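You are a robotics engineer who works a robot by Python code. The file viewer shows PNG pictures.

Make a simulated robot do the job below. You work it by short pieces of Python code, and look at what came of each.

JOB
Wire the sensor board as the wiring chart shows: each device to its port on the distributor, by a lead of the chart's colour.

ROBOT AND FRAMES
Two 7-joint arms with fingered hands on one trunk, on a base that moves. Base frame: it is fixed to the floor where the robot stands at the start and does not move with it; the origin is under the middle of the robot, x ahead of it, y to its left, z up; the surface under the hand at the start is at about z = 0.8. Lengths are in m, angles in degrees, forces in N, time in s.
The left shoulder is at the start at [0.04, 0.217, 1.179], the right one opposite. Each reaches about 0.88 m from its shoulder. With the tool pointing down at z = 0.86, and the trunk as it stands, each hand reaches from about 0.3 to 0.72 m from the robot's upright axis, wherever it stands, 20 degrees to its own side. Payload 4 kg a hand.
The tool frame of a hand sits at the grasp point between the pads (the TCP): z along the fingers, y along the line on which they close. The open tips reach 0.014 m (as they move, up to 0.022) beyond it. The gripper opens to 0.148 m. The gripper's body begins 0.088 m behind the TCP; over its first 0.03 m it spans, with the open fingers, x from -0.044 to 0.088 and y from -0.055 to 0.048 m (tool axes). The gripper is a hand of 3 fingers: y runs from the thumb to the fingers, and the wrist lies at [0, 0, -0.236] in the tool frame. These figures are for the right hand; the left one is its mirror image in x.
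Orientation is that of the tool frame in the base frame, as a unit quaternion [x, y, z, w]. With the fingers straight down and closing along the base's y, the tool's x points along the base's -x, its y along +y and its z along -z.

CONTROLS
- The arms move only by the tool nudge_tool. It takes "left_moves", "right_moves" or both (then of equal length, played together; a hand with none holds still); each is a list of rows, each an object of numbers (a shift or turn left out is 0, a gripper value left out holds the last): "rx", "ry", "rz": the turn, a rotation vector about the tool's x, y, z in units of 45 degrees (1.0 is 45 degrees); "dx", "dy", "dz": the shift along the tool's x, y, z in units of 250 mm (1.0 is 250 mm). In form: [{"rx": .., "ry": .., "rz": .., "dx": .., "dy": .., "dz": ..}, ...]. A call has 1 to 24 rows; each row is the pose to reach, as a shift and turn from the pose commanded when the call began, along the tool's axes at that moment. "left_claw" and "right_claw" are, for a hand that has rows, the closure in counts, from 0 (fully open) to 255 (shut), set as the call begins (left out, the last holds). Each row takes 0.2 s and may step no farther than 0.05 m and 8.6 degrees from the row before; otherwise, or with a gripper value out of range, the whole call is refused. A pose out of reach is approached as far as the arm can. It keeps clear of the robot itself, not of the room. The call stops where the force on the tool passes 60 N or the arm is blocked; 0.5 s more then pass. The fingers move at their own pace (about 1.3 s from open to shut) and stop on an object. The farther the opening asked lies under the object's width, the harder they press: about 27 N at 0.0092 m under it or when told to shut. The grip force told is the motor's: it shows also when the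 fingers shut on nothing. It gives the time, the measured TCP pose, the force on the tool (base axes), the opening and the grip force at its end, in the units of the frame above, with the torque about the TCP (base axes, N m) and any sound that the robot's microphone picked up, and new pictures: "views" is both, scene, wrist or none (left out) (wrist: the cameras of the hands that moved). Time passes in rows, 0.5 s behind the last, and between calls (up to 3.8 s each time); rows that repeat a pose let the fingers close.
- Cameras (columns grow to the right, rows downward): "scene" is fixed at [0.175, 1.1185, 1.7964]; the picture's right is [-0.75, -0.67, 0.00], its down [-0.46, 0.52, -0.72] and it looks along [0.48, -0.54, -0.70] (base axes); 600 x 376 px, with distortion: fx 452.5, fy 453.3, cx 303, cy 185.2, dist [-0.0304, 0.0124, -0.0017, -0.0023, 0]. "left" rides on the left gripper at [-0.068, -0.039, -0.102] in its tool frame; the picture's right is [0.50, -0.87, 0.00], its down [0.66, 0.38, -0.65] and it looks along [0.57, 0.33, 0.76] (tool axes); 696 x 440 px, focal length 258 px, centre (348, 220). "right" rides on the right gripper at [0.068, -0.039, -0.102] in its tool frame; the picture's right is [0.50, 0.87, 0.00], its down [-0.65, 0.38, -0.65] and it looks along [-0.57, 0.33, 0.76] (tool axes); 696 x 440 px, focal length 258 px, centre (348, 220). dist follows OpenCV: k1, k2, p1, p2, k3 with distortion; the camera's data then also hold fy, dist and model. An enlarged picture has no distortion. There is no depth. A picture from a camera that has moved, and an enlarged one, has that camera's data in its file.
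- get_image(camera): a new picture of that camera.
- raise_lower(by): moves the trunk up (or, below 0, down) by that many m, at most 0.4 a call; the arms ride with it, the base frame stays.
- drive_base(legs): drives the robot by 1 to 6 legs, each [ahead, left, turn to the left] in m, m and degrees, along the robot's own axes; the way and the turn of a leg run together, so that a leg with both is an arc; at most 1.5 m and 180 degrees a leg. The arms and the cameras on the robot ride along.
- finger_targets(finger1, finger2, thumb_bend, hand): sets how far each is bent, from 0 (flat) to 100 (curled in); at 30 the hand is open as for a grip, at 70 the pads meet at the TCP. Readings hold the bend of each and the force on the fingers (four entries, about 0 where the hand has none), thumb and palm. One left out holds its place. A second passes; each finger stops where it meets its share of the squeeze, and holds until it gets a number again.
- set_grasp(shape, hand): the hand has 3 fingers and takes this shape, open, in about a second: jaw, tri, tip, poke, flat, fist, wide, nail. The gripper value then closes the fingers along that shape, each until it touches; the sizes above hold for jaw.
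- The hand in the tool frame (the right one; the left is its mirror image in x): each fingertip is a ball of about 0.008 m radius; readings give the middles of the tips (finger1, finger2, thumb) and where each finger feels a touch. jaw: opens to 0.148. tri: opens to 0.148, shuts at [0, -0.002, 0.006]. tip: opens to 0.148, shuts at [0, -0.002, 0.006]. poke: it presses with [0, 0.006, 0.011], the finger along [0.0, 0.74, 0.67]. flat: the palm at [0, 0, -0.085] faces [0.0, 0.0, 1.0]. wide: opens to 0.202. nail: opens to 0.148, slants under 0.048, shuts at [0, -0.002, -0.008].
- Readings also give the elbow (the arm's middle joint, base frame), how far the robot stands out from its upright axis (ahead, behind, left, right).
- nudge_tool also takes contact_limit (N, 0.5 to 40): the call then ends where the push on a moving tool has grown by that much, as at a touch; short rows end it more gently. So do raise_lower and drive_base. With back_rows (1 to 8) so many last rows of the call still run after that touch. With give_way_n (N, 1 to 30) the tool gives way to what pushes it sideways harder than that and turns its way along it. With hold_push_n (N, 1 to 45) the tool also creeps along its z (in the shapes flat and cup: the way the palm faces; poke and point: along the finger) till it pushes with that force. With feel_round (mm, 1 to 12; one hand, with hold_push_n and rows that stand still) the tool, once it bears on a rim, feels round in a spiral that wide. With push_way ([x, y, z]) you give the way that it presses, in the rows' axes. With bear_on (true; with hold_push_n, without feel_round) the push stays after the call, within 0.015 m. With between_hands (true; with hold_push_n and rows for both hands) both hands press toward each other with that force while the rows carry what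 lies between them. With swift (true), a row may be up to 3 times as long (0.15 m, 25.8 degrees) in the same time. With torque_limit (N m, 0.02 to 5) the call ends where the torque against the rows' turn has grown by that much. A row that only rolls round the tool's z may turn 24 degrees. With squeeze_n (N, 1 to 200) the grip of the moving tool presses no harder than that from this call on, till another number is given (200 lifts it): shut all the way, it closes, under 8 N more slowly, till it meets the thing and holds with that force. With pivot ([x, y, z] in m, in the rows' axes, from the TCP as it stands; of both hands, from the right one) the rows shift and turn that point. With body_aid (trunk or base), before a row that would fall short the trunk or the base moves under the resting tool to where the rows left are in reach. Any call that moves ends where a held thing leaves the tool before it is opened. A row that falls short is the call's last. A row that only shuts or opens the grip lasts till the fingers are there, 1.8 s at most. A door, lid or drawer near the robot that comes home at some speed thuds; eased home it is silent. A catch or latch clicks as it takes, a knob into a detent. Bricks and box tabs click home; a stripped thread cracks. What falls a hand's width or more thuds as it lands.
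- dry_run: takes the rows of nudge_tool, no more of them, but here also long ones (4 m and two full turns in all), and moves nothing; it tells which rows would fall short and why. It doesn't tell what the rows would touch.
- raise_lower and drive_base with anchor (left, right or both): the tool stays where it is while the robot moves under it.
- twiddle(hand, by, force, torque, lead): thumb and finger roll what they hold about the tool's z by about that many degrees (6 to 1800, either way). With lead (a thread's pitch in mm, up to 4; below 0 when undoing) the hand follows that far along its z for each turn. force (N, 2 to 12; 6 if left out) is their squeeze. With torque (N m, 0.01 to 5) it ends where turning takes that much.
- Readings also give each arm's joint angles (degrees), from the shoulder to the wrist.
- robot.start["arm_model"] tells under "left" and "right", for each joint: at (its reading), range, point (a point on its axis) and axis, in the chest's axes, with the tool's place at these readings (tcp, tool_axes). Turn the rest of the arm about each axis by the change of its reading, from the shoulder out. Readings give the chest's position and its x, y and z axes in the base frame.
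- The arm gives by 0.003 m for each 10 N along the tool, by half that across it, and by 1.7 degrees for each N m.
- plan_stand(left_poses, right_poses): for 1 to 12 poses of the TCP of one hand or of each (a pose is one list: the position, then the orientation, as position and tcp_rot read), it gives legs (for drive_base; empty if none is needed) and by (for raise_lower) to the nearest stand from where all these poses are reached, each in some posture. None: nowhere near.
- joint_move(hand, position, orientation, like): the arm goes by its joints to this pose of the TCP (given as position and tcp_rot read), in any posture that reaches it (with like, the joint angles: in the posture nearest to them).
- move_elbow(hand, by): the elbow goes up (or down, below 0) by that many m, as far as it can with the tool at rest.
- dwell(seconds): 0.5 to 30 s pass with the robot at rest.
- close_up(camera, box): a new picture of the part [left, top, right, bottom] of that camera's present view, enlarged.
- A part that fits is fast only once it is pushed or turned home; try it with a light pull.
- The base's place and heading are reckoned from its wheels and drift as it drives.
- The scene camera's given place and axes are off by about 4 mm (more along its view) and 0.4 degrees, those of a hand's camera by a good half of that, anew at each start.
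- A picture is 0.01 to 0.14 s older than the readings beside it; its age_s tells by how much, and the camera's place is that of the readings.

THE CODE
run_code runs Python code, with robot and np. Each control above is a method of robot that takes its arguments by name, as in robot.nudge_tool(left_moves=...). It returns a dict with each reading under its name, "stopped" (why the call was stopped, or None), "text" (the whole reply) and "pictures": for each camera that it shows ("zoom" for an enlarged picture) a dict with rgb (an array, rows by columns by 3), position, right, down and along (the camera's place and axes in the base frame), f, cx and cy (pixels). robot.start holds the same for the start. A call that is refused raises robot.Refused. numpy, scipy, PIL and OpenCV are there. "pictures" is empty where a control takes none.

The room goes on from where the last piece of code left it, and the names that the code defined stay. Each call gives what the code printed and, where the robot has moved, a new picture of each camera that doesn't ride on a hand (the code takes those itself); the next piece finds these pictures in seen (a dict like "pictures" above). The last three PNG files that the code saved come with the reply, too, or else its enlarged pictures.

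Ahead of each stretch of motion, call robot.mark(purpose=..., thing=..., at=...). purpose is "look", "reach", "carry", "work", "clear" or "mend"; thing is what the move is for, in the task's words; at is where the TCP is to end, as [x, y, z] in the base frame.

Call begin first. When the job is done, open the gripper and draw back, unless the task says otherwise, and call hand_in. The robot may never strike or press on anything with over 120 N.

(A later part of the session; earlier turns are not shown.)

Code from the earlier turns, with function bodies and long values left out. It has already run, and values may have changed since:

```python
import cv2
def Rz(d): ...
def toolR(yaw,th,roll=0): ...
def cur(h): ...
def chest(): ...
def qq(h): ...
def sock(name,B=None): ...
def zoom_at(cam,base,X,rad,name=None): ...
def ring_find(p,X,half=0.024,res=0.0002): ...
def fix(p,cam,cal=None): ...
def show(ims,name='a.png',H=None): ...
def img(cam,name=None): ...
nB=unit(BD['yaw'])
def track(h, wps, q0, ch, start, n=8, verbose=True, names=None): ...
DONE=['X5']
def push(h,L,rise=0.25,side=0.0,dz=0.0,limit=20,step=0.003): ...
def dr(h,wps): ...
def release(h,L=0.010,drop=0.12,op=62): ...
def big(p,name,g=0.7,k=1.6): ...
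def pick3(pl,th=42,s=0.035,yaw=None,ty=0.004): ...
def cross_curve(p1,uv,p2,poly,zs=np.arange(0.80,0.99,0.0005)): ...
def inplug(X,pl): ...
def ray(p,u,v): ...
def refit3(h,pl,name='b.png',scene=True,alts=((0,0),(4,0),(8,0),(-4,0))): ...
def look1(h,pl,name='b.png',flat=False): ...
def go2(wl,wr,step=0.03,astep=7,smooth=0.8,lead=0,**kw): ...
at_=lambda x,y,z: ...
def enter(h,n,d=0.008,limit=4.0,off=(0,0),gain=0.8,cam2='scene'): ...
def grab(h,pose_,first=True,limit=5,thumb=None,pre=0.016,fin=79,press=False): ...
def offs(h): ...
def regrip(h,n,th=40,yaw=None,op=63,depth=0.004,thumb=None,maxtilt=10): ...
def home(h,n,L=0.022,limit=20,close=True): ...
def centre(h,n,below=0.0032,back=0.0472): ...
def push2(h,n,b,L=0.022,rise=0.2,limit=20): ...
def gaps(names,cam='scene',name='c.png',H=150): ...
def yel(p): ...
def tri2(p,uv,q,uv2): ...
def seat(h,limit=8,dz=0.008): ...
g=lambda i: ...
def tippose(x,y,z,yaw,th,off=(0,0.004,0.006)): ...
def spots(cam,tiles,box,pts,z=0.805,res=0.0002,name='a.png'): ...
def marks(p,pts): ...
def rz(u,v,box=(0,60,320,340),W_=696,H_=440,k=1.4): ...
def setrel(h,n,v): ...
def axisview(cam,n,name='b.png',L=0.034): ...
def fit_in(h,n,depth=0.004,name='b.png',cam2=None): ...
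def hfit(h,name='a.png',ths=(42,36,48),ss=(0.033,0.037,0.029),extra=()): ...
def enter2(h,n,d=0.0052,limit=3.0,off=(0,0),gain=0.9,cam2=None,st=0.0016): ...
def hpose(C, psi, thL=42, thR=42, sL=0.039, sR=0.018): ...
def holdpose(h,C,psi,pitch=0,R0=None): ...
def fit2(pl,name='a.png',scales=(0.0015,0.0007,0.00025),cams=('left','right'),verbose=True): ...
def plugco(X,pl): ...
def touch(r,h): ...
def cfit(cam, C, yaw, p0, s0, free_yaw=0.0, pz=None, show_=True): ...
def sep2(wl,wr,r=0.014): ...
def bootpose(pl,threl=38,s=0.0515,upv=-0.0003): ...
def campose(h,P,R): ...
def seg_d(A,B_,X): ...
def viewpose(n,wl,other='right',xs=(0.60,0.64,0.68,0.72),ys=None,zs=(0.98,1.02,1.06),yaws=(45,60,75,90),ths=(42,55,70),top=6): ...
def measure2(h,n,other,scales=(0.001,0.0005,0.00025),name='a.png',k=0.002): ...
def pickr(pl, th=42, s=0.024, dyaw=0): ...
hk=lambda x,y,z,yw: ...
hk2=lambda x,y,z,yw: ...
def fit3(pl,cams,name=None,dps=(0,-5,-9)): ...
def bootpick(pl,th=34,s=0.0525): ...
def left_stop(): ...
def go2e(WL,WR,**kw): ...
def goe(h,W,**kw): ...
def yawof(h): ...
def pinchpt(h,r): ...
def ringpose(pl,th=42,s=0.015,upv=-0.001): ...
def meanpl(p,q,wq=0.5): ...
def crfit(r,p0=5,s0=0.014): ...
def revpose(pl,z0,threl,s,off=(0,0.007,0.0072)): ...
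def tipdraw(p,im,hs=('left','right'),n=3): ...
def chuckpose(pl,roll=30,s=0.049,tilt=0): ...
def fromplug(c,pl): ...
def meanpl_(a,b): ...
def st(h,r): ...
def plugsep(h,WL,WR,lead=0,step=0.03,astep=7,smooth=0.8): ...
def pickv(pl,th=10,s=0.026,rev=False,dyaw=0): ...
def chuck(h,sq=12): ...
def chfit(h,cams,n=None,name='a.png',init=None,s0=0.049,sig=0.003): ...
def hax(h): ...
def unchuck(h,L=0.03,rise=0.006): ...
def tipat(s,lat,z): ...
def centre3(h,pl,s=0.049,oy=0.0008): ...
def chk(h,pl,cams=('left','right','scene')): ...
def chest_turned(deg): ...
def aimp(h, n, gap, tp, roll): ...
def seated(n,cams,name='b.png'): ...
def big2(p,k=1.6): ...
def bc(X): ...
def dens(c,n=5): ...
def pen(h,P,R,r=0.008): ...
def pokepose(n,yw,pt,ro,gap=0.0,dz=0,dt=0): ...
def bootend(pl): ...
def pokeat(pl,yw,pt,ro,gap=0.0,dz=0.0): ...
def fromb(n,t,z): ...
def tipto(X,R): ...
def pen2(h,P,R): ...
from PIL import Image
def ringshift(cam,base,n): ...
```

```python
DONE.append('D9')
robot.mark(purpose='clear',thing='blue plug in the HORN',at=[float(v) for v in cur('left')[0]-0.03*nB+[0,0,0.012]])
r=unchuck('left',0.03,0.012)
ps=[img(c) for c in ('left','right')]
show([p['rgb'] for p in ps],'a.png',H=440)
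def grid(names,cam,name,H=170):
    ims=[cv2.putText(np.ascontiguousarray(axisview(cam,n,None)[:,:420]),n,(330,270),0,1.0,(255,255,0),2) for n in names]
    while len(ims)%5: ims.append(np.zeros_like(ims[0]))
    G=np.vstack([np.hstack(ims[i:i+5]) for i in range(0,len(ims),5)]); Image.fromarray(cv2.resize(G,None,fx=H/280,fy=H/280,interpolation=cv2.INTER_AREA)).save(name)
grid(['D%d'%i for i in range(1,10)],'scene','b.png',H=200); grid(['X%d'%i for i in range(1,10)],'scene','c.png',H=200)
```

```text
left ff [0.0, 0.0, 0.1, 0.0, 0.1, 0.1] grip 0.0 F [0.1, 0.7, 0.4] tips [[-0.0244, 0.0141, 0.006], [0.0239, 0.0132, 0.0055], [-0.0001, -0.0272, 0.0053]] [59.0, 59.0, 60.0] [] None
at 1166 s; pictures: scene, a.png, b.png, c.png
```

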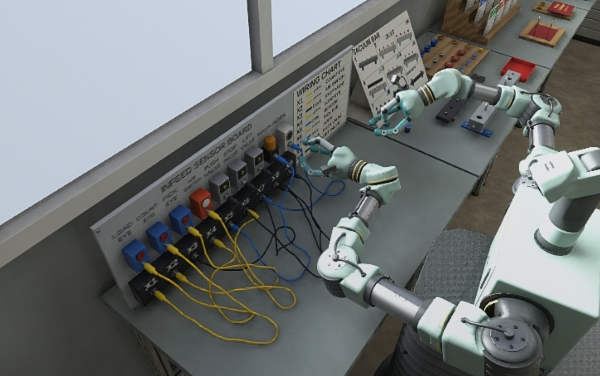

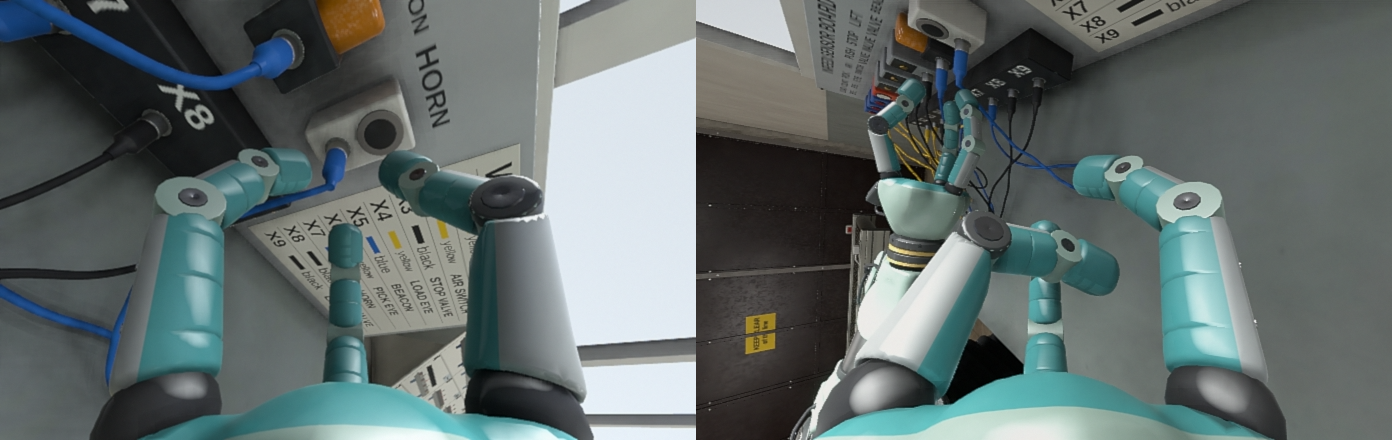

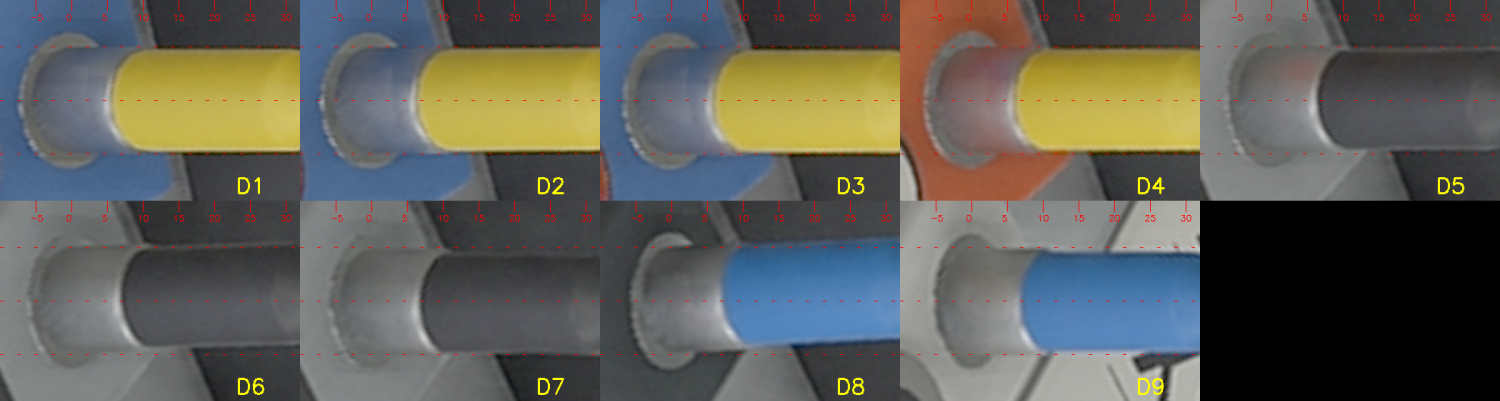

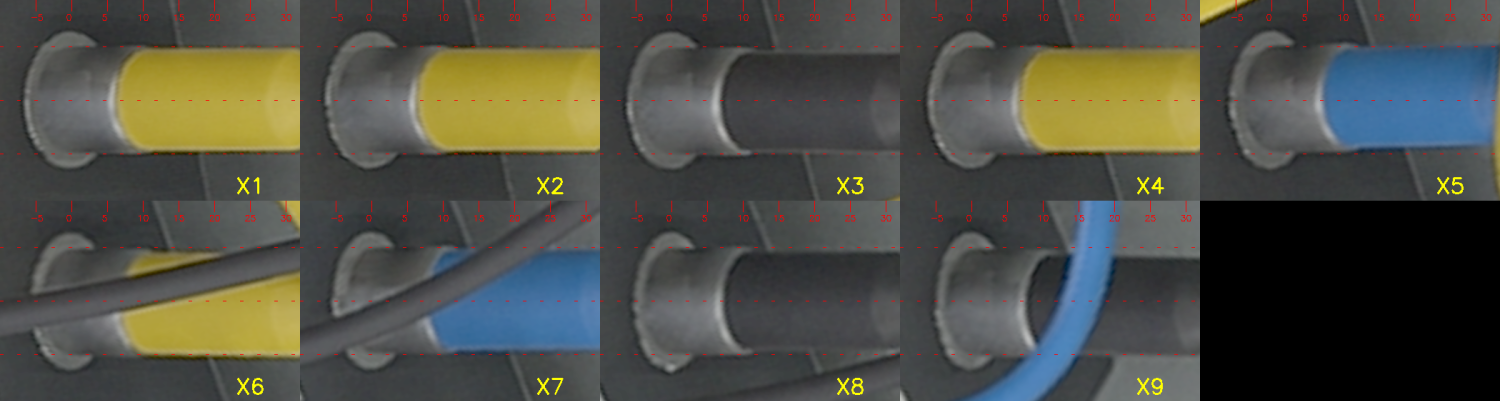

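```python
for n in ('D9','D8'): seated(n,('left','right','scene'),name=None)
for n in ('D7','X9','X8','X7'): seated(n,('right','scene'),name=None)
grid(['D9','D8','D7','D6','D5','X9','X8','X7','X6','X5'],'right','b.png',H=220)
grid(['D9','D8','X8','X7','X9'],'left','c.png',H=220)
```

```text
D9 nose [11.  -1.2 -0.8] yaw,pitch [ 0.7 -0. ] boot [-39.   -1.8  -0.8] 1.19
D8 nose [10.8 -1.4 -0.8] yaw,pitch [-3.1  2. ] boot [-39.1   1.2  -2.5] 1.12
D7 nose [10.9 -0.3 -1.1] yaw,pitch [ 1.4 -0.5] boot [-39.1  -1.6  -0.7] 0.63
X9 nose [10.7 -0.9 -1.1] yaw,pitch [ 1.4 -0.6] boot [-39.3  -2.1  -0.6] 0.67
X8 nose [10.7 -0.7 -1.2] yaw,pitch [ 0.8 -0.3] boot [-39.3  -1.4  -0.9] 0.66
X7 nose [10.5 -0.5 -0.7] yaw,pitch [1.5 2.4] boot [-39.4  -1.8  -2.8] 0.65
at 1166 s; pictures: b.png, c.png
```

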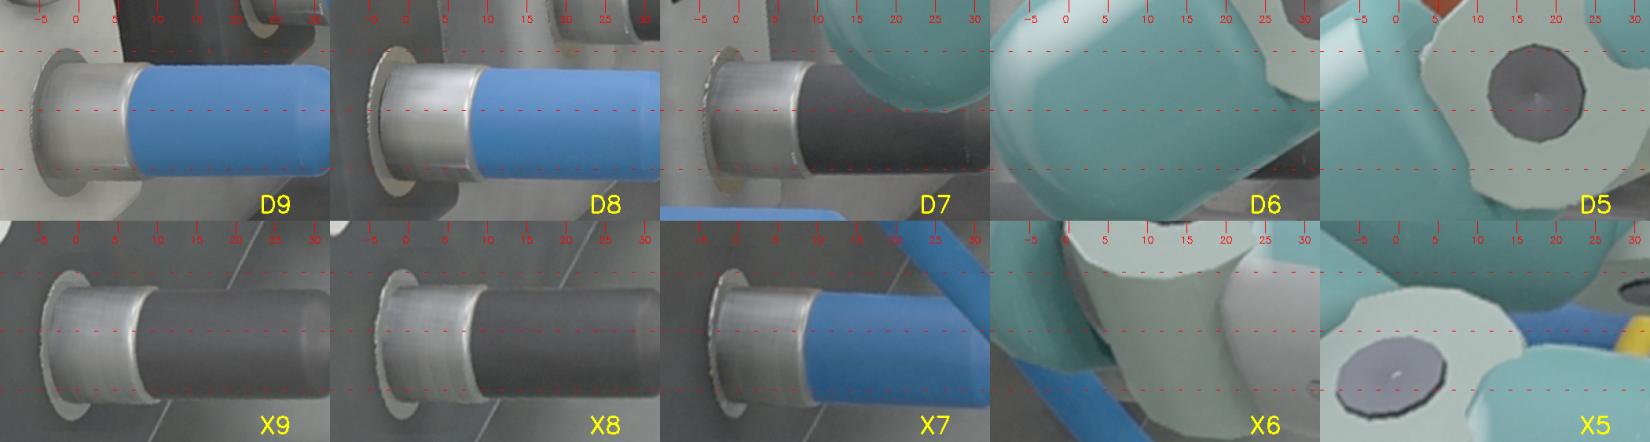

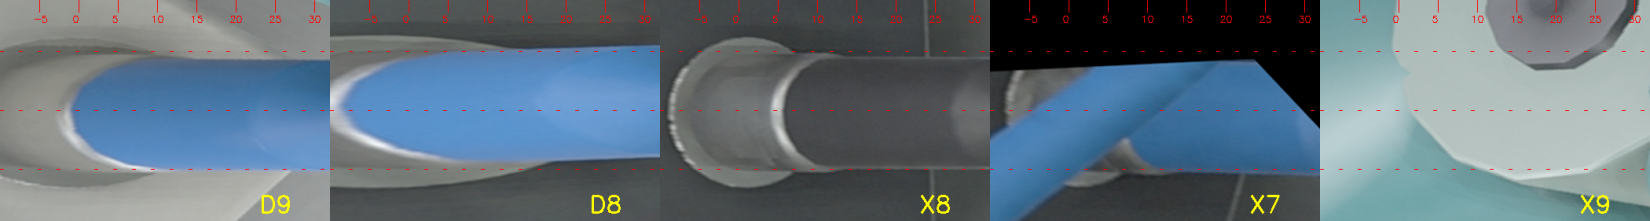

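```python
p=robot.close_up(camera='scene',box=[285,40,365,165])['pictures']['zoom']; Image.fromarray(p['rgb']).save('a.png'); print(p['rgb'].shape)
def mosaic(x0,y0,x1,y1,nx,ny,name):
    rowsI=[]
    for j in range(ny):
        rw=[]
        for i in range(nx):
            b=[x0+(x1-x0)*i/nx,y0+(y1-y0)*j/ny,x0+(x1-x0)*(i+1)/nx,y0+(y1-y0)*(j+1)/ny]
            rw.append(robot.close_up(camera='scene',box=[int(round(v)) for v in b])['pictures']['zoom']['rgb'])
        h=min(r.shape[0] for r in rw); rowsI.append(np.hstack([r[:h] for r in rw]))
    w=min(r.shape[1] for r in rowsI); G=np.vstack([r[:,:w] for r in rowsI]); G=np.clip((G/255.)**0.7*255,0,255).astype(np.uint8); Image.fromarray(G).save(name); return G
G=mosaic(120,130,360,355,2,3,'b.png'); print(G.shape)
```

```text
(377, 600, 3)
(1131, 1200, 3)
at 1166 s; pictures: a.png, b.png
```

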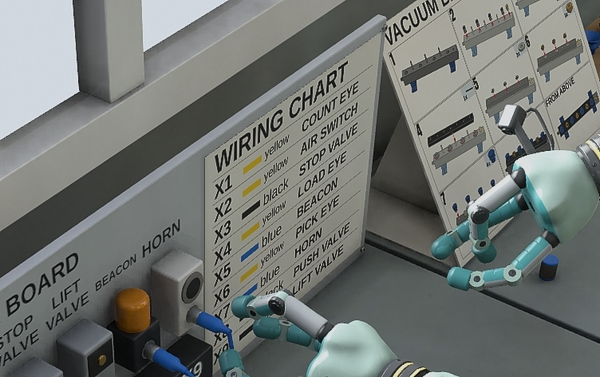

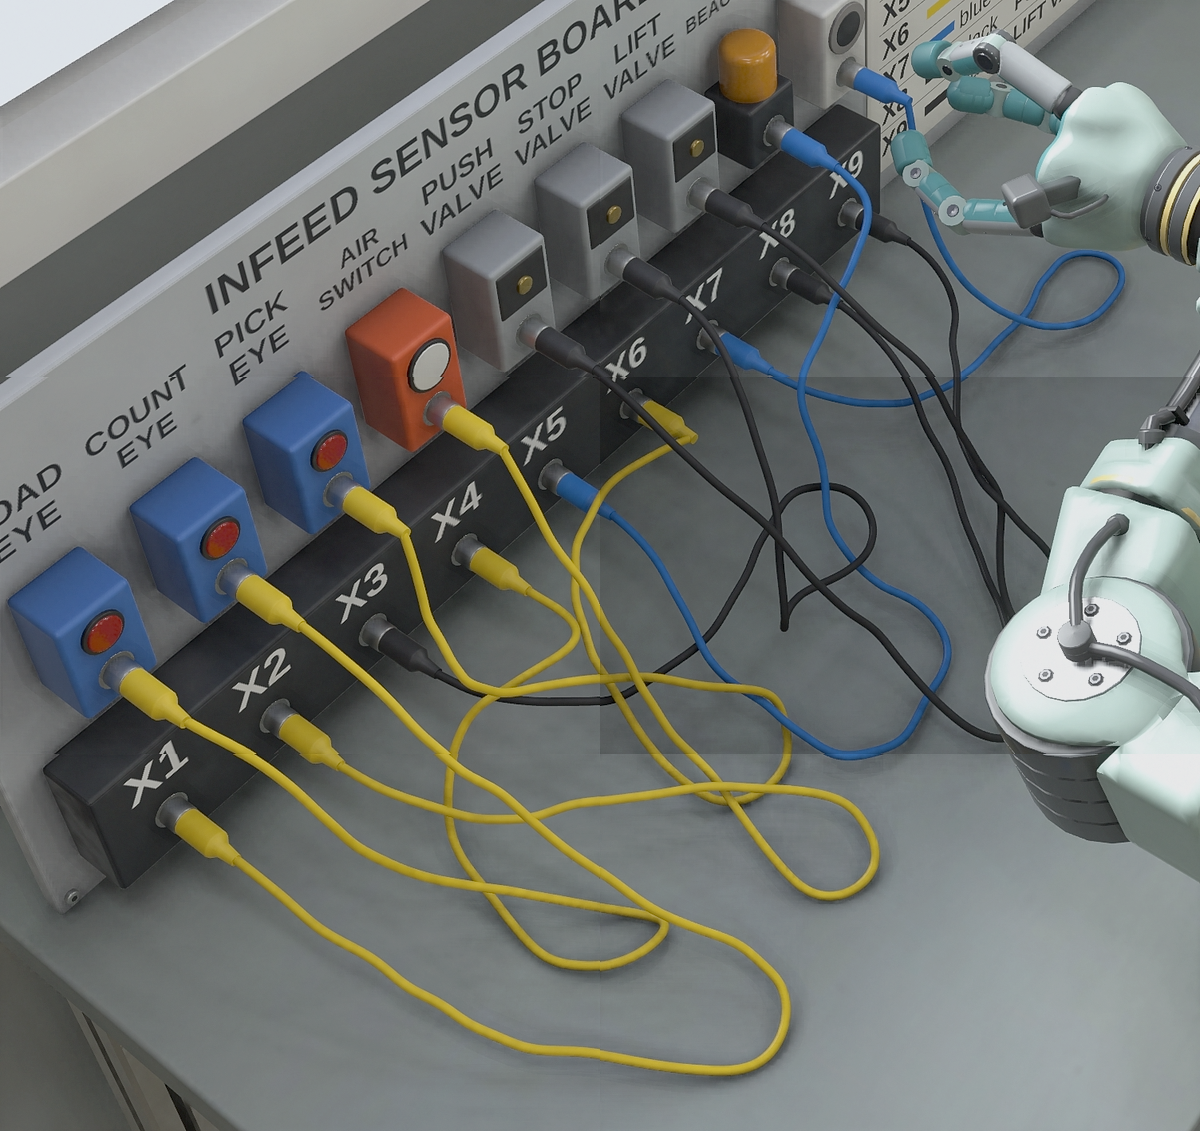

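```python
PL,RL=cur('left'); PR,RR=cur('right')
L1=(PL-0.06*nB+[0,0,0.06],RL); L2=(np.array([0.66,0.36,1.12]),toolR(-18,72)@Rz(0))
R1=(np.array([0.70,0.10,1.03]),toolR(52,58)); R2=(np.array([0.64,0.03,1.08]),toolR(45,52))
dr('left',[L1,L2]); dr('right',[R1,R2])
track('left',[L1,L2],qq('left'),chest(),cur('left')); track('right',[R1,R2],qq('right'),chest(),cur('right'))
go2([L1,L2],[R1,R2],test=True)
```

```text
every row is in reach
every row is in reach
   0 [90, -8, -89, 100, 47, -122, -42] err 0.000 margin 15 el [0.5  0.63 1.06]
   1 [104, 5, -78, 119, 70, -104, -64] err 0.000 margin 17 el [0.48 0.71 1.16]
   0 [53, 96, -39, 108, -71, 59, -47] err 0.000 margin 36 el [ 0.32 -0.16  1.09]
   1 [56, 110, -37, 107, -68, 70, -49] err 0.000 margin 36 el [ 0.25 -0.16  1.14]
rows 8 hands apart 0.154 [('f20-plugD9', 24), ('f10-plugD9', 25), ('f10-plugD8', 134)] [('f10-plate', 177), ('cam-plate', 177), ('f11-bench', 230), ('f21-bench', 244)]
at 1166 s; pictures: scene
```

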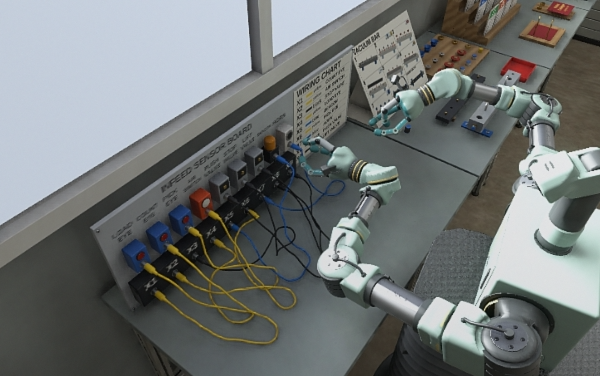

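```python
robot.mark(purpose='clear',thing='the wired sensor board',at=[float(v) for v in L2[0]])
r=go2([L1,L2],[R1,R2],step=0.025,left_claw=0,right_claw=0)
st('left',r); st('right',r)
ps=[img(c) for c in ('left','right')]
show([p['rgb'] for p in ps],'a.png',H=440)
G=mosaic(120,130,360,355,2,3,'b.png')
```

```text
rows 10 hands apart 0.151 [('f20-plugD9', 21), ('f10-plugD9', 22), ('f10-plugD8', 128)] [('f10-plate', 174), ('cam-plate', 174), ('f11-bench', 228), ('f21-bench', 239)]
left t=1168.1 stop: None P [0.6597 0.3574 1.1214] yaw/pit -17.9 27.6 F [0.0, -0.5, -0.5] w 0.1476 grip 0.0 ff [0.0, 0.0, 0.0, 0.0, 0.1, 0.1] q [80, -8, -52, 119, 70, -133, -78] el [0.5002, 0.6357, 1.013]
right t=1168.1 stop: None P [0.6358 0.0317 1.0806] yaw/pit 44.9 6.9 F [-0.4, 0.1, -0.1] w 0.1476 grip 0.0 ff [0.0, 0.0, 0.1, 0.1, 0.1, 0.0] q [55, 112, -37, 108, -66, 68, -50] el [0.2409, -0.153, 1.1512]
   ! left joints allow a turn about the tool's z of: [170.0, -60.0]
   ! right joints allow a turn about the tool's z of: [290.0, -120.0]
left ff [0.0, 0.0, 0.0, 0.0, 0.1, 0.1] grip 0.0 F [0.0, -0.5, -0.5] tips [[-0.0721, 0.041, 0.0056], [0.0711, 0.0403, 0.006], [0.0006, -0.0823, 0.0061]] [29.0, 30.0, 30.0] [] None
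right ff [0.0, 0.0, 0.1, 0.1, 0.1, 0.0] grip 0.0 F [-0.4, 0.1, -0.1] tips [[0.0725, 0.0413, 0.0057], [-0.0711, 0.0414, 0.0063], [0.0, -0.0818, 0.0058]] [29.0, 30.0, 30.0] [] None
at 1168 s; pictures: scene, a.png, b.png
```

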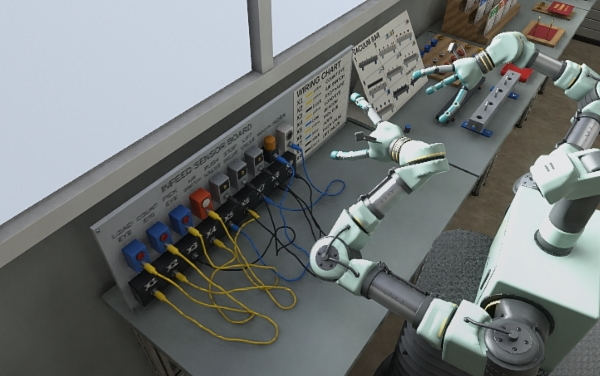

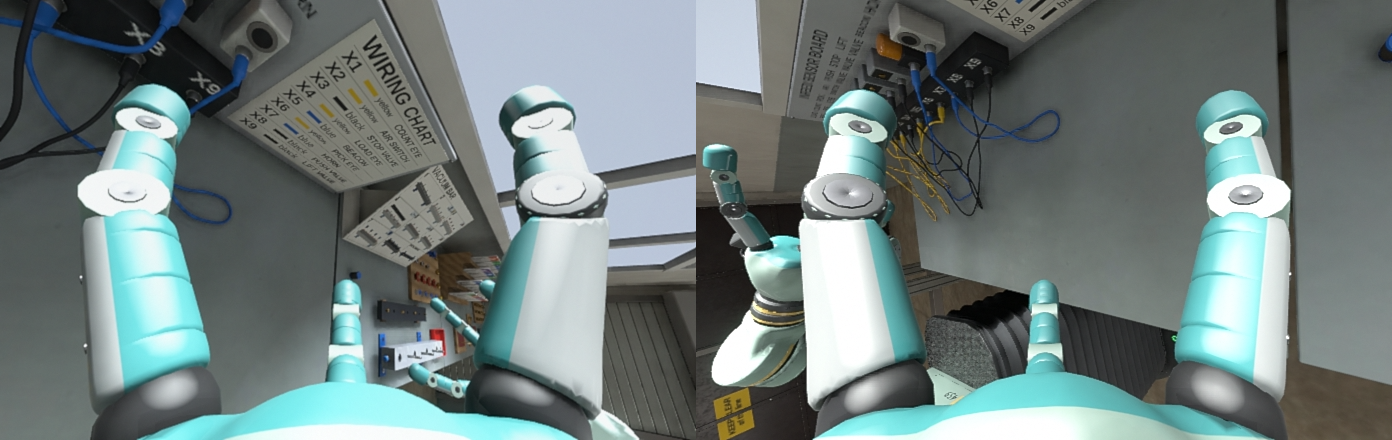

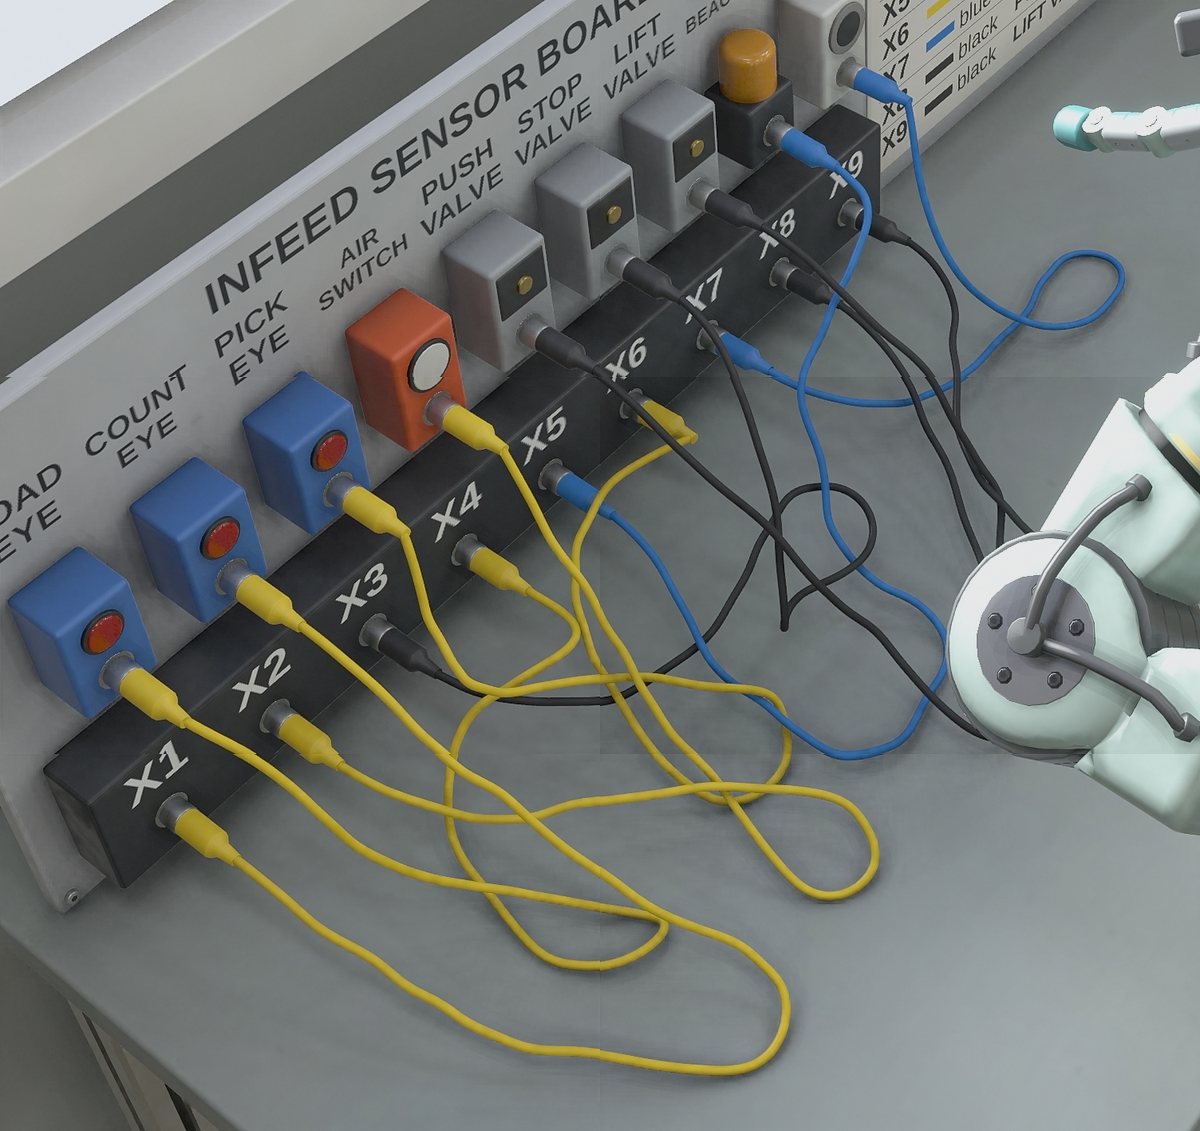

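```python
ims=[]
for b in ([205,55,325,131],[205,145,325,221]):
    p=robot.close_up(camera='right',box=b)['pictures']['zoom']; ims.append(p['rgb'])
p=robot.close_up(camera='right',box=[170,50,350,230])['pictures']['zoom']
g_=lambda G: np.clip((G/255.)**0.6*255,0,255).astype(np.uint8)
A=[robot.close_up(camera='right',box=[200,y,320,y+76])['pictures']['zoom']['rgb'] for y in (66,142)]
Image.fromarray(g_(np.vstack(A))).resize((1044,1320),Image.LANCZOS).save('a.png')
grid(['D%d'%i for i in range(1,10)],'scene','b.png',H=200); grid(['X%d'%i for i in range(1,10)],'scene','c.png',H=200)
```

```text
at 1168 s; pictures: a.png, b.png, c.png
```

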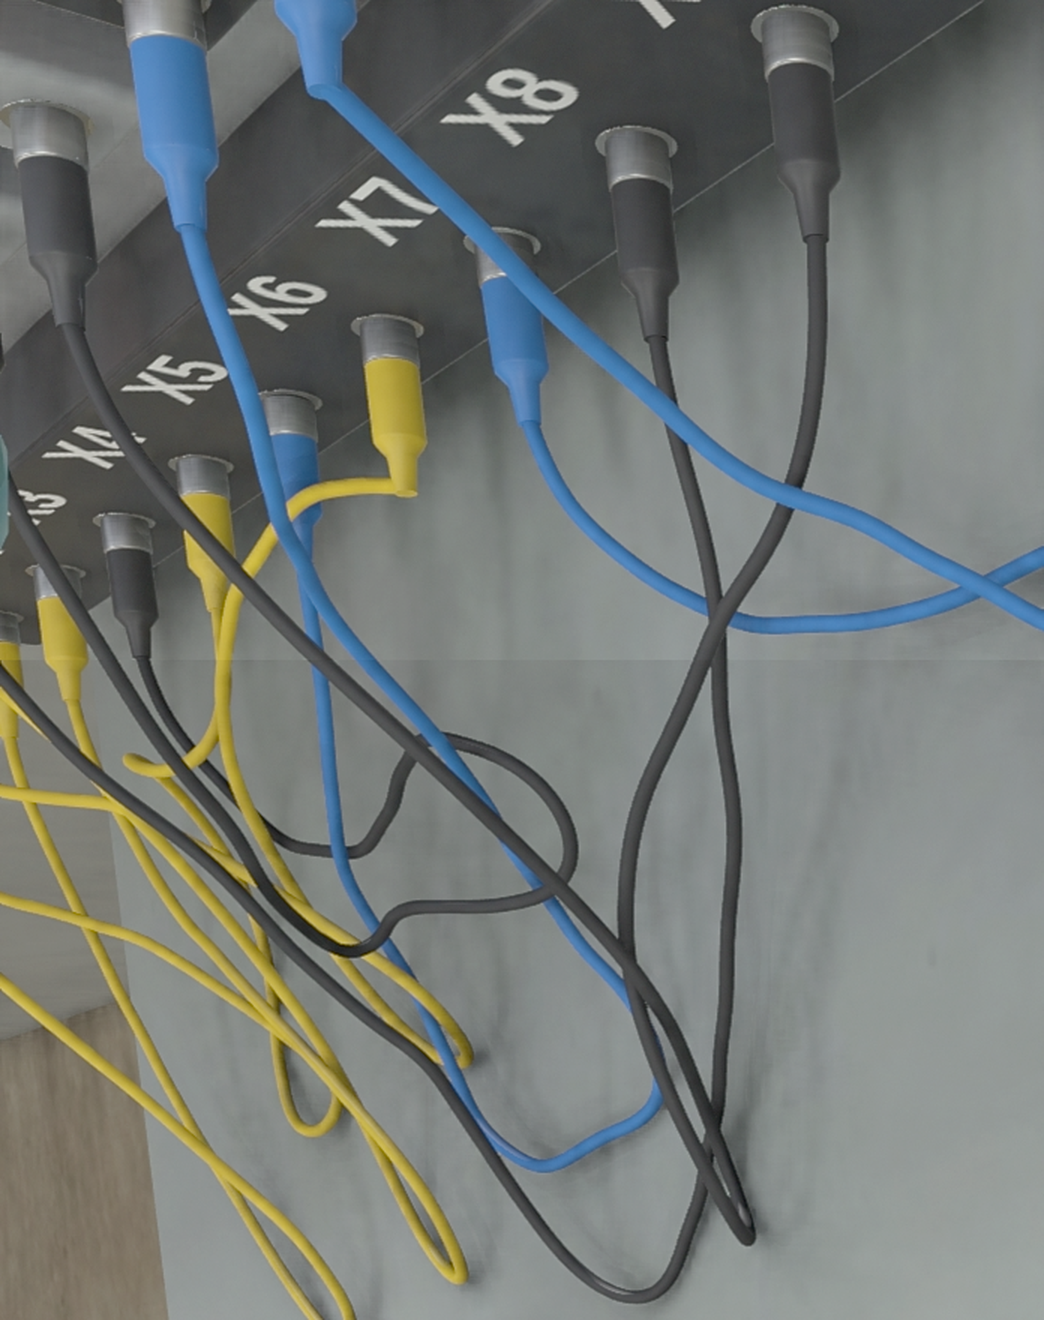

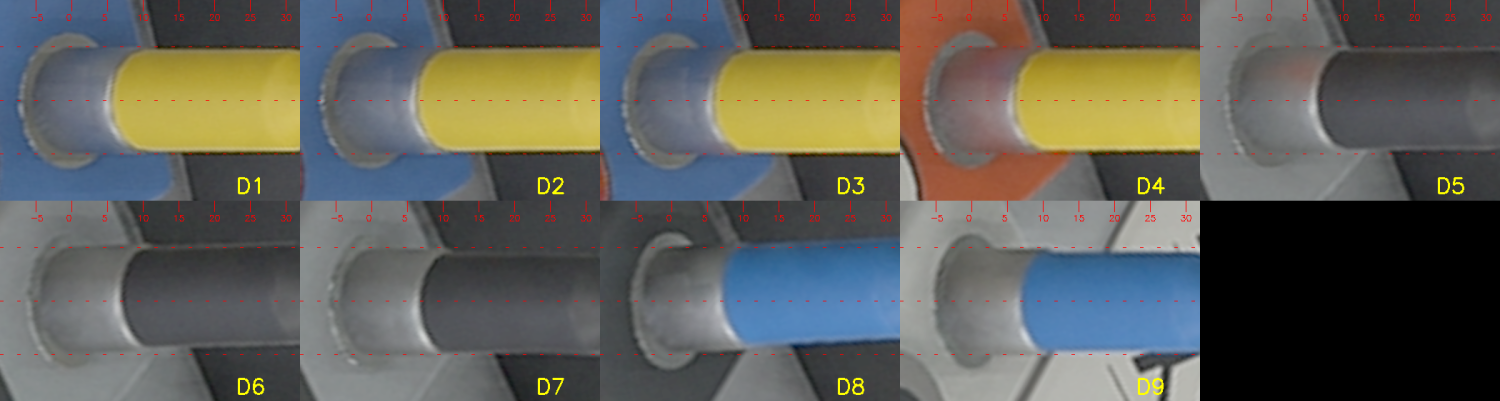

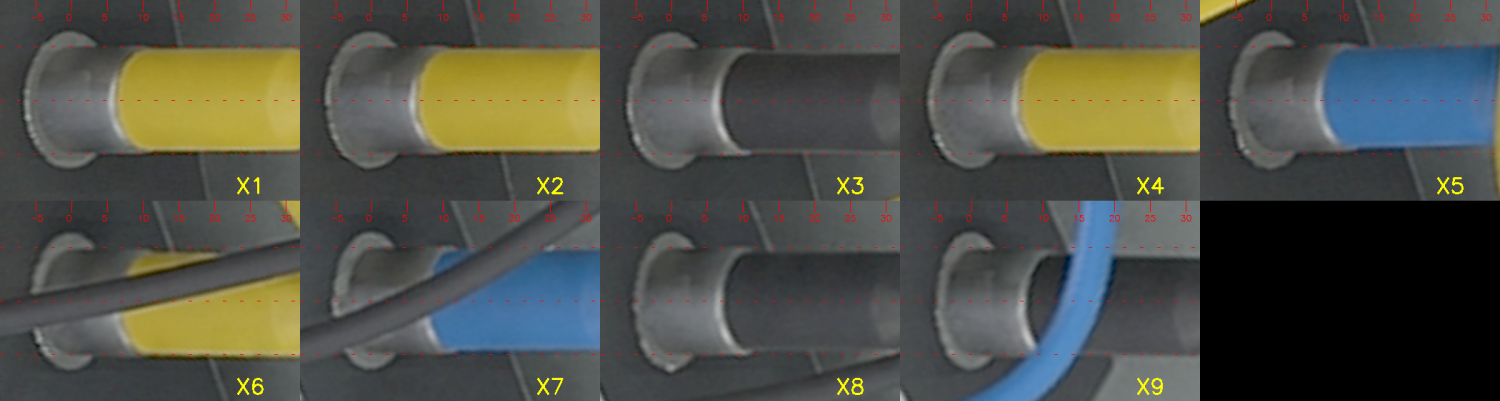

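```python
a=robot.start['pictures']['scene']['rgb']; b=img('scene')['rgb']
Image.fromarray(np.vstack([cv2.resize(x,None,fx=1.8,fy=1.8,interpolation=cv2.INTER_CUBIC) for x in (a,b)])).save('a.png')
grid(['X9','X8','X7','X6','X5','X4','X3','D9','D8','D7'],'right','b.png',H=200)
```

```text
at 1168 s; pictures: a.png, b.png
```

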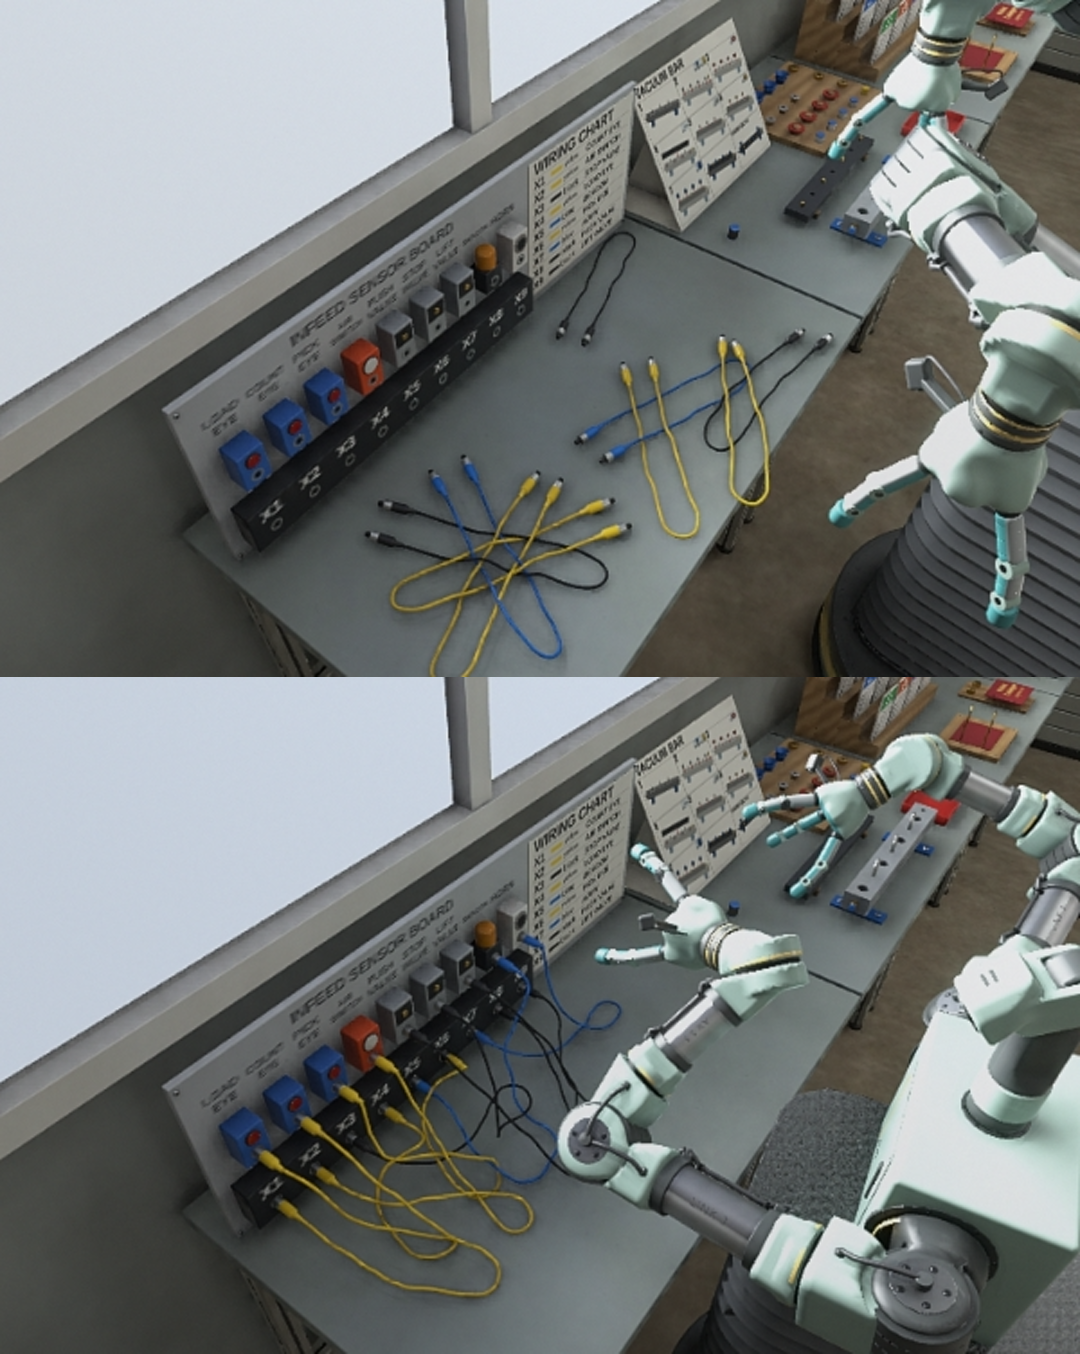

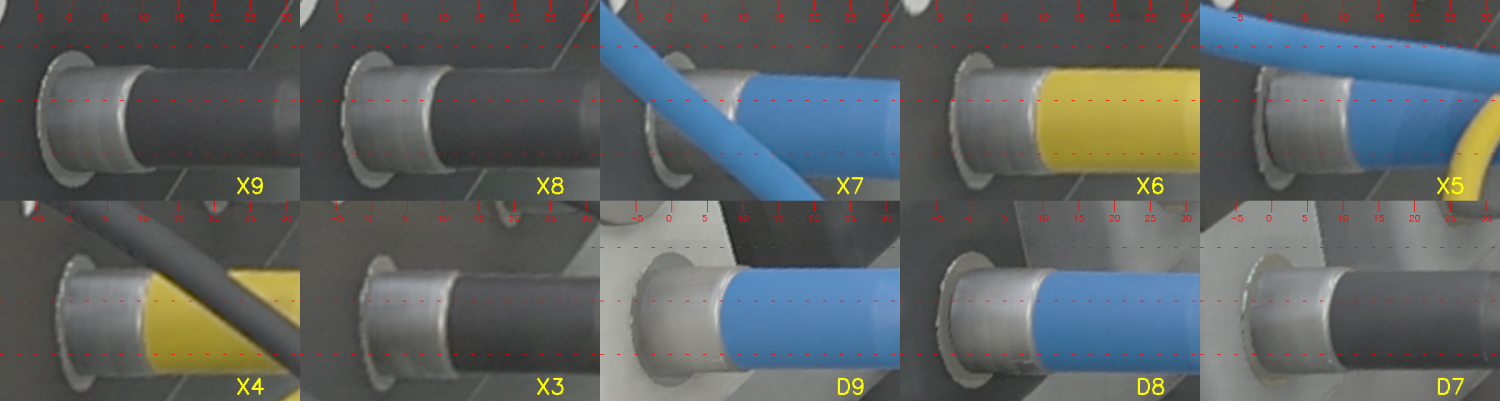

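Request:
hand_in()

```text
Handed in.
```

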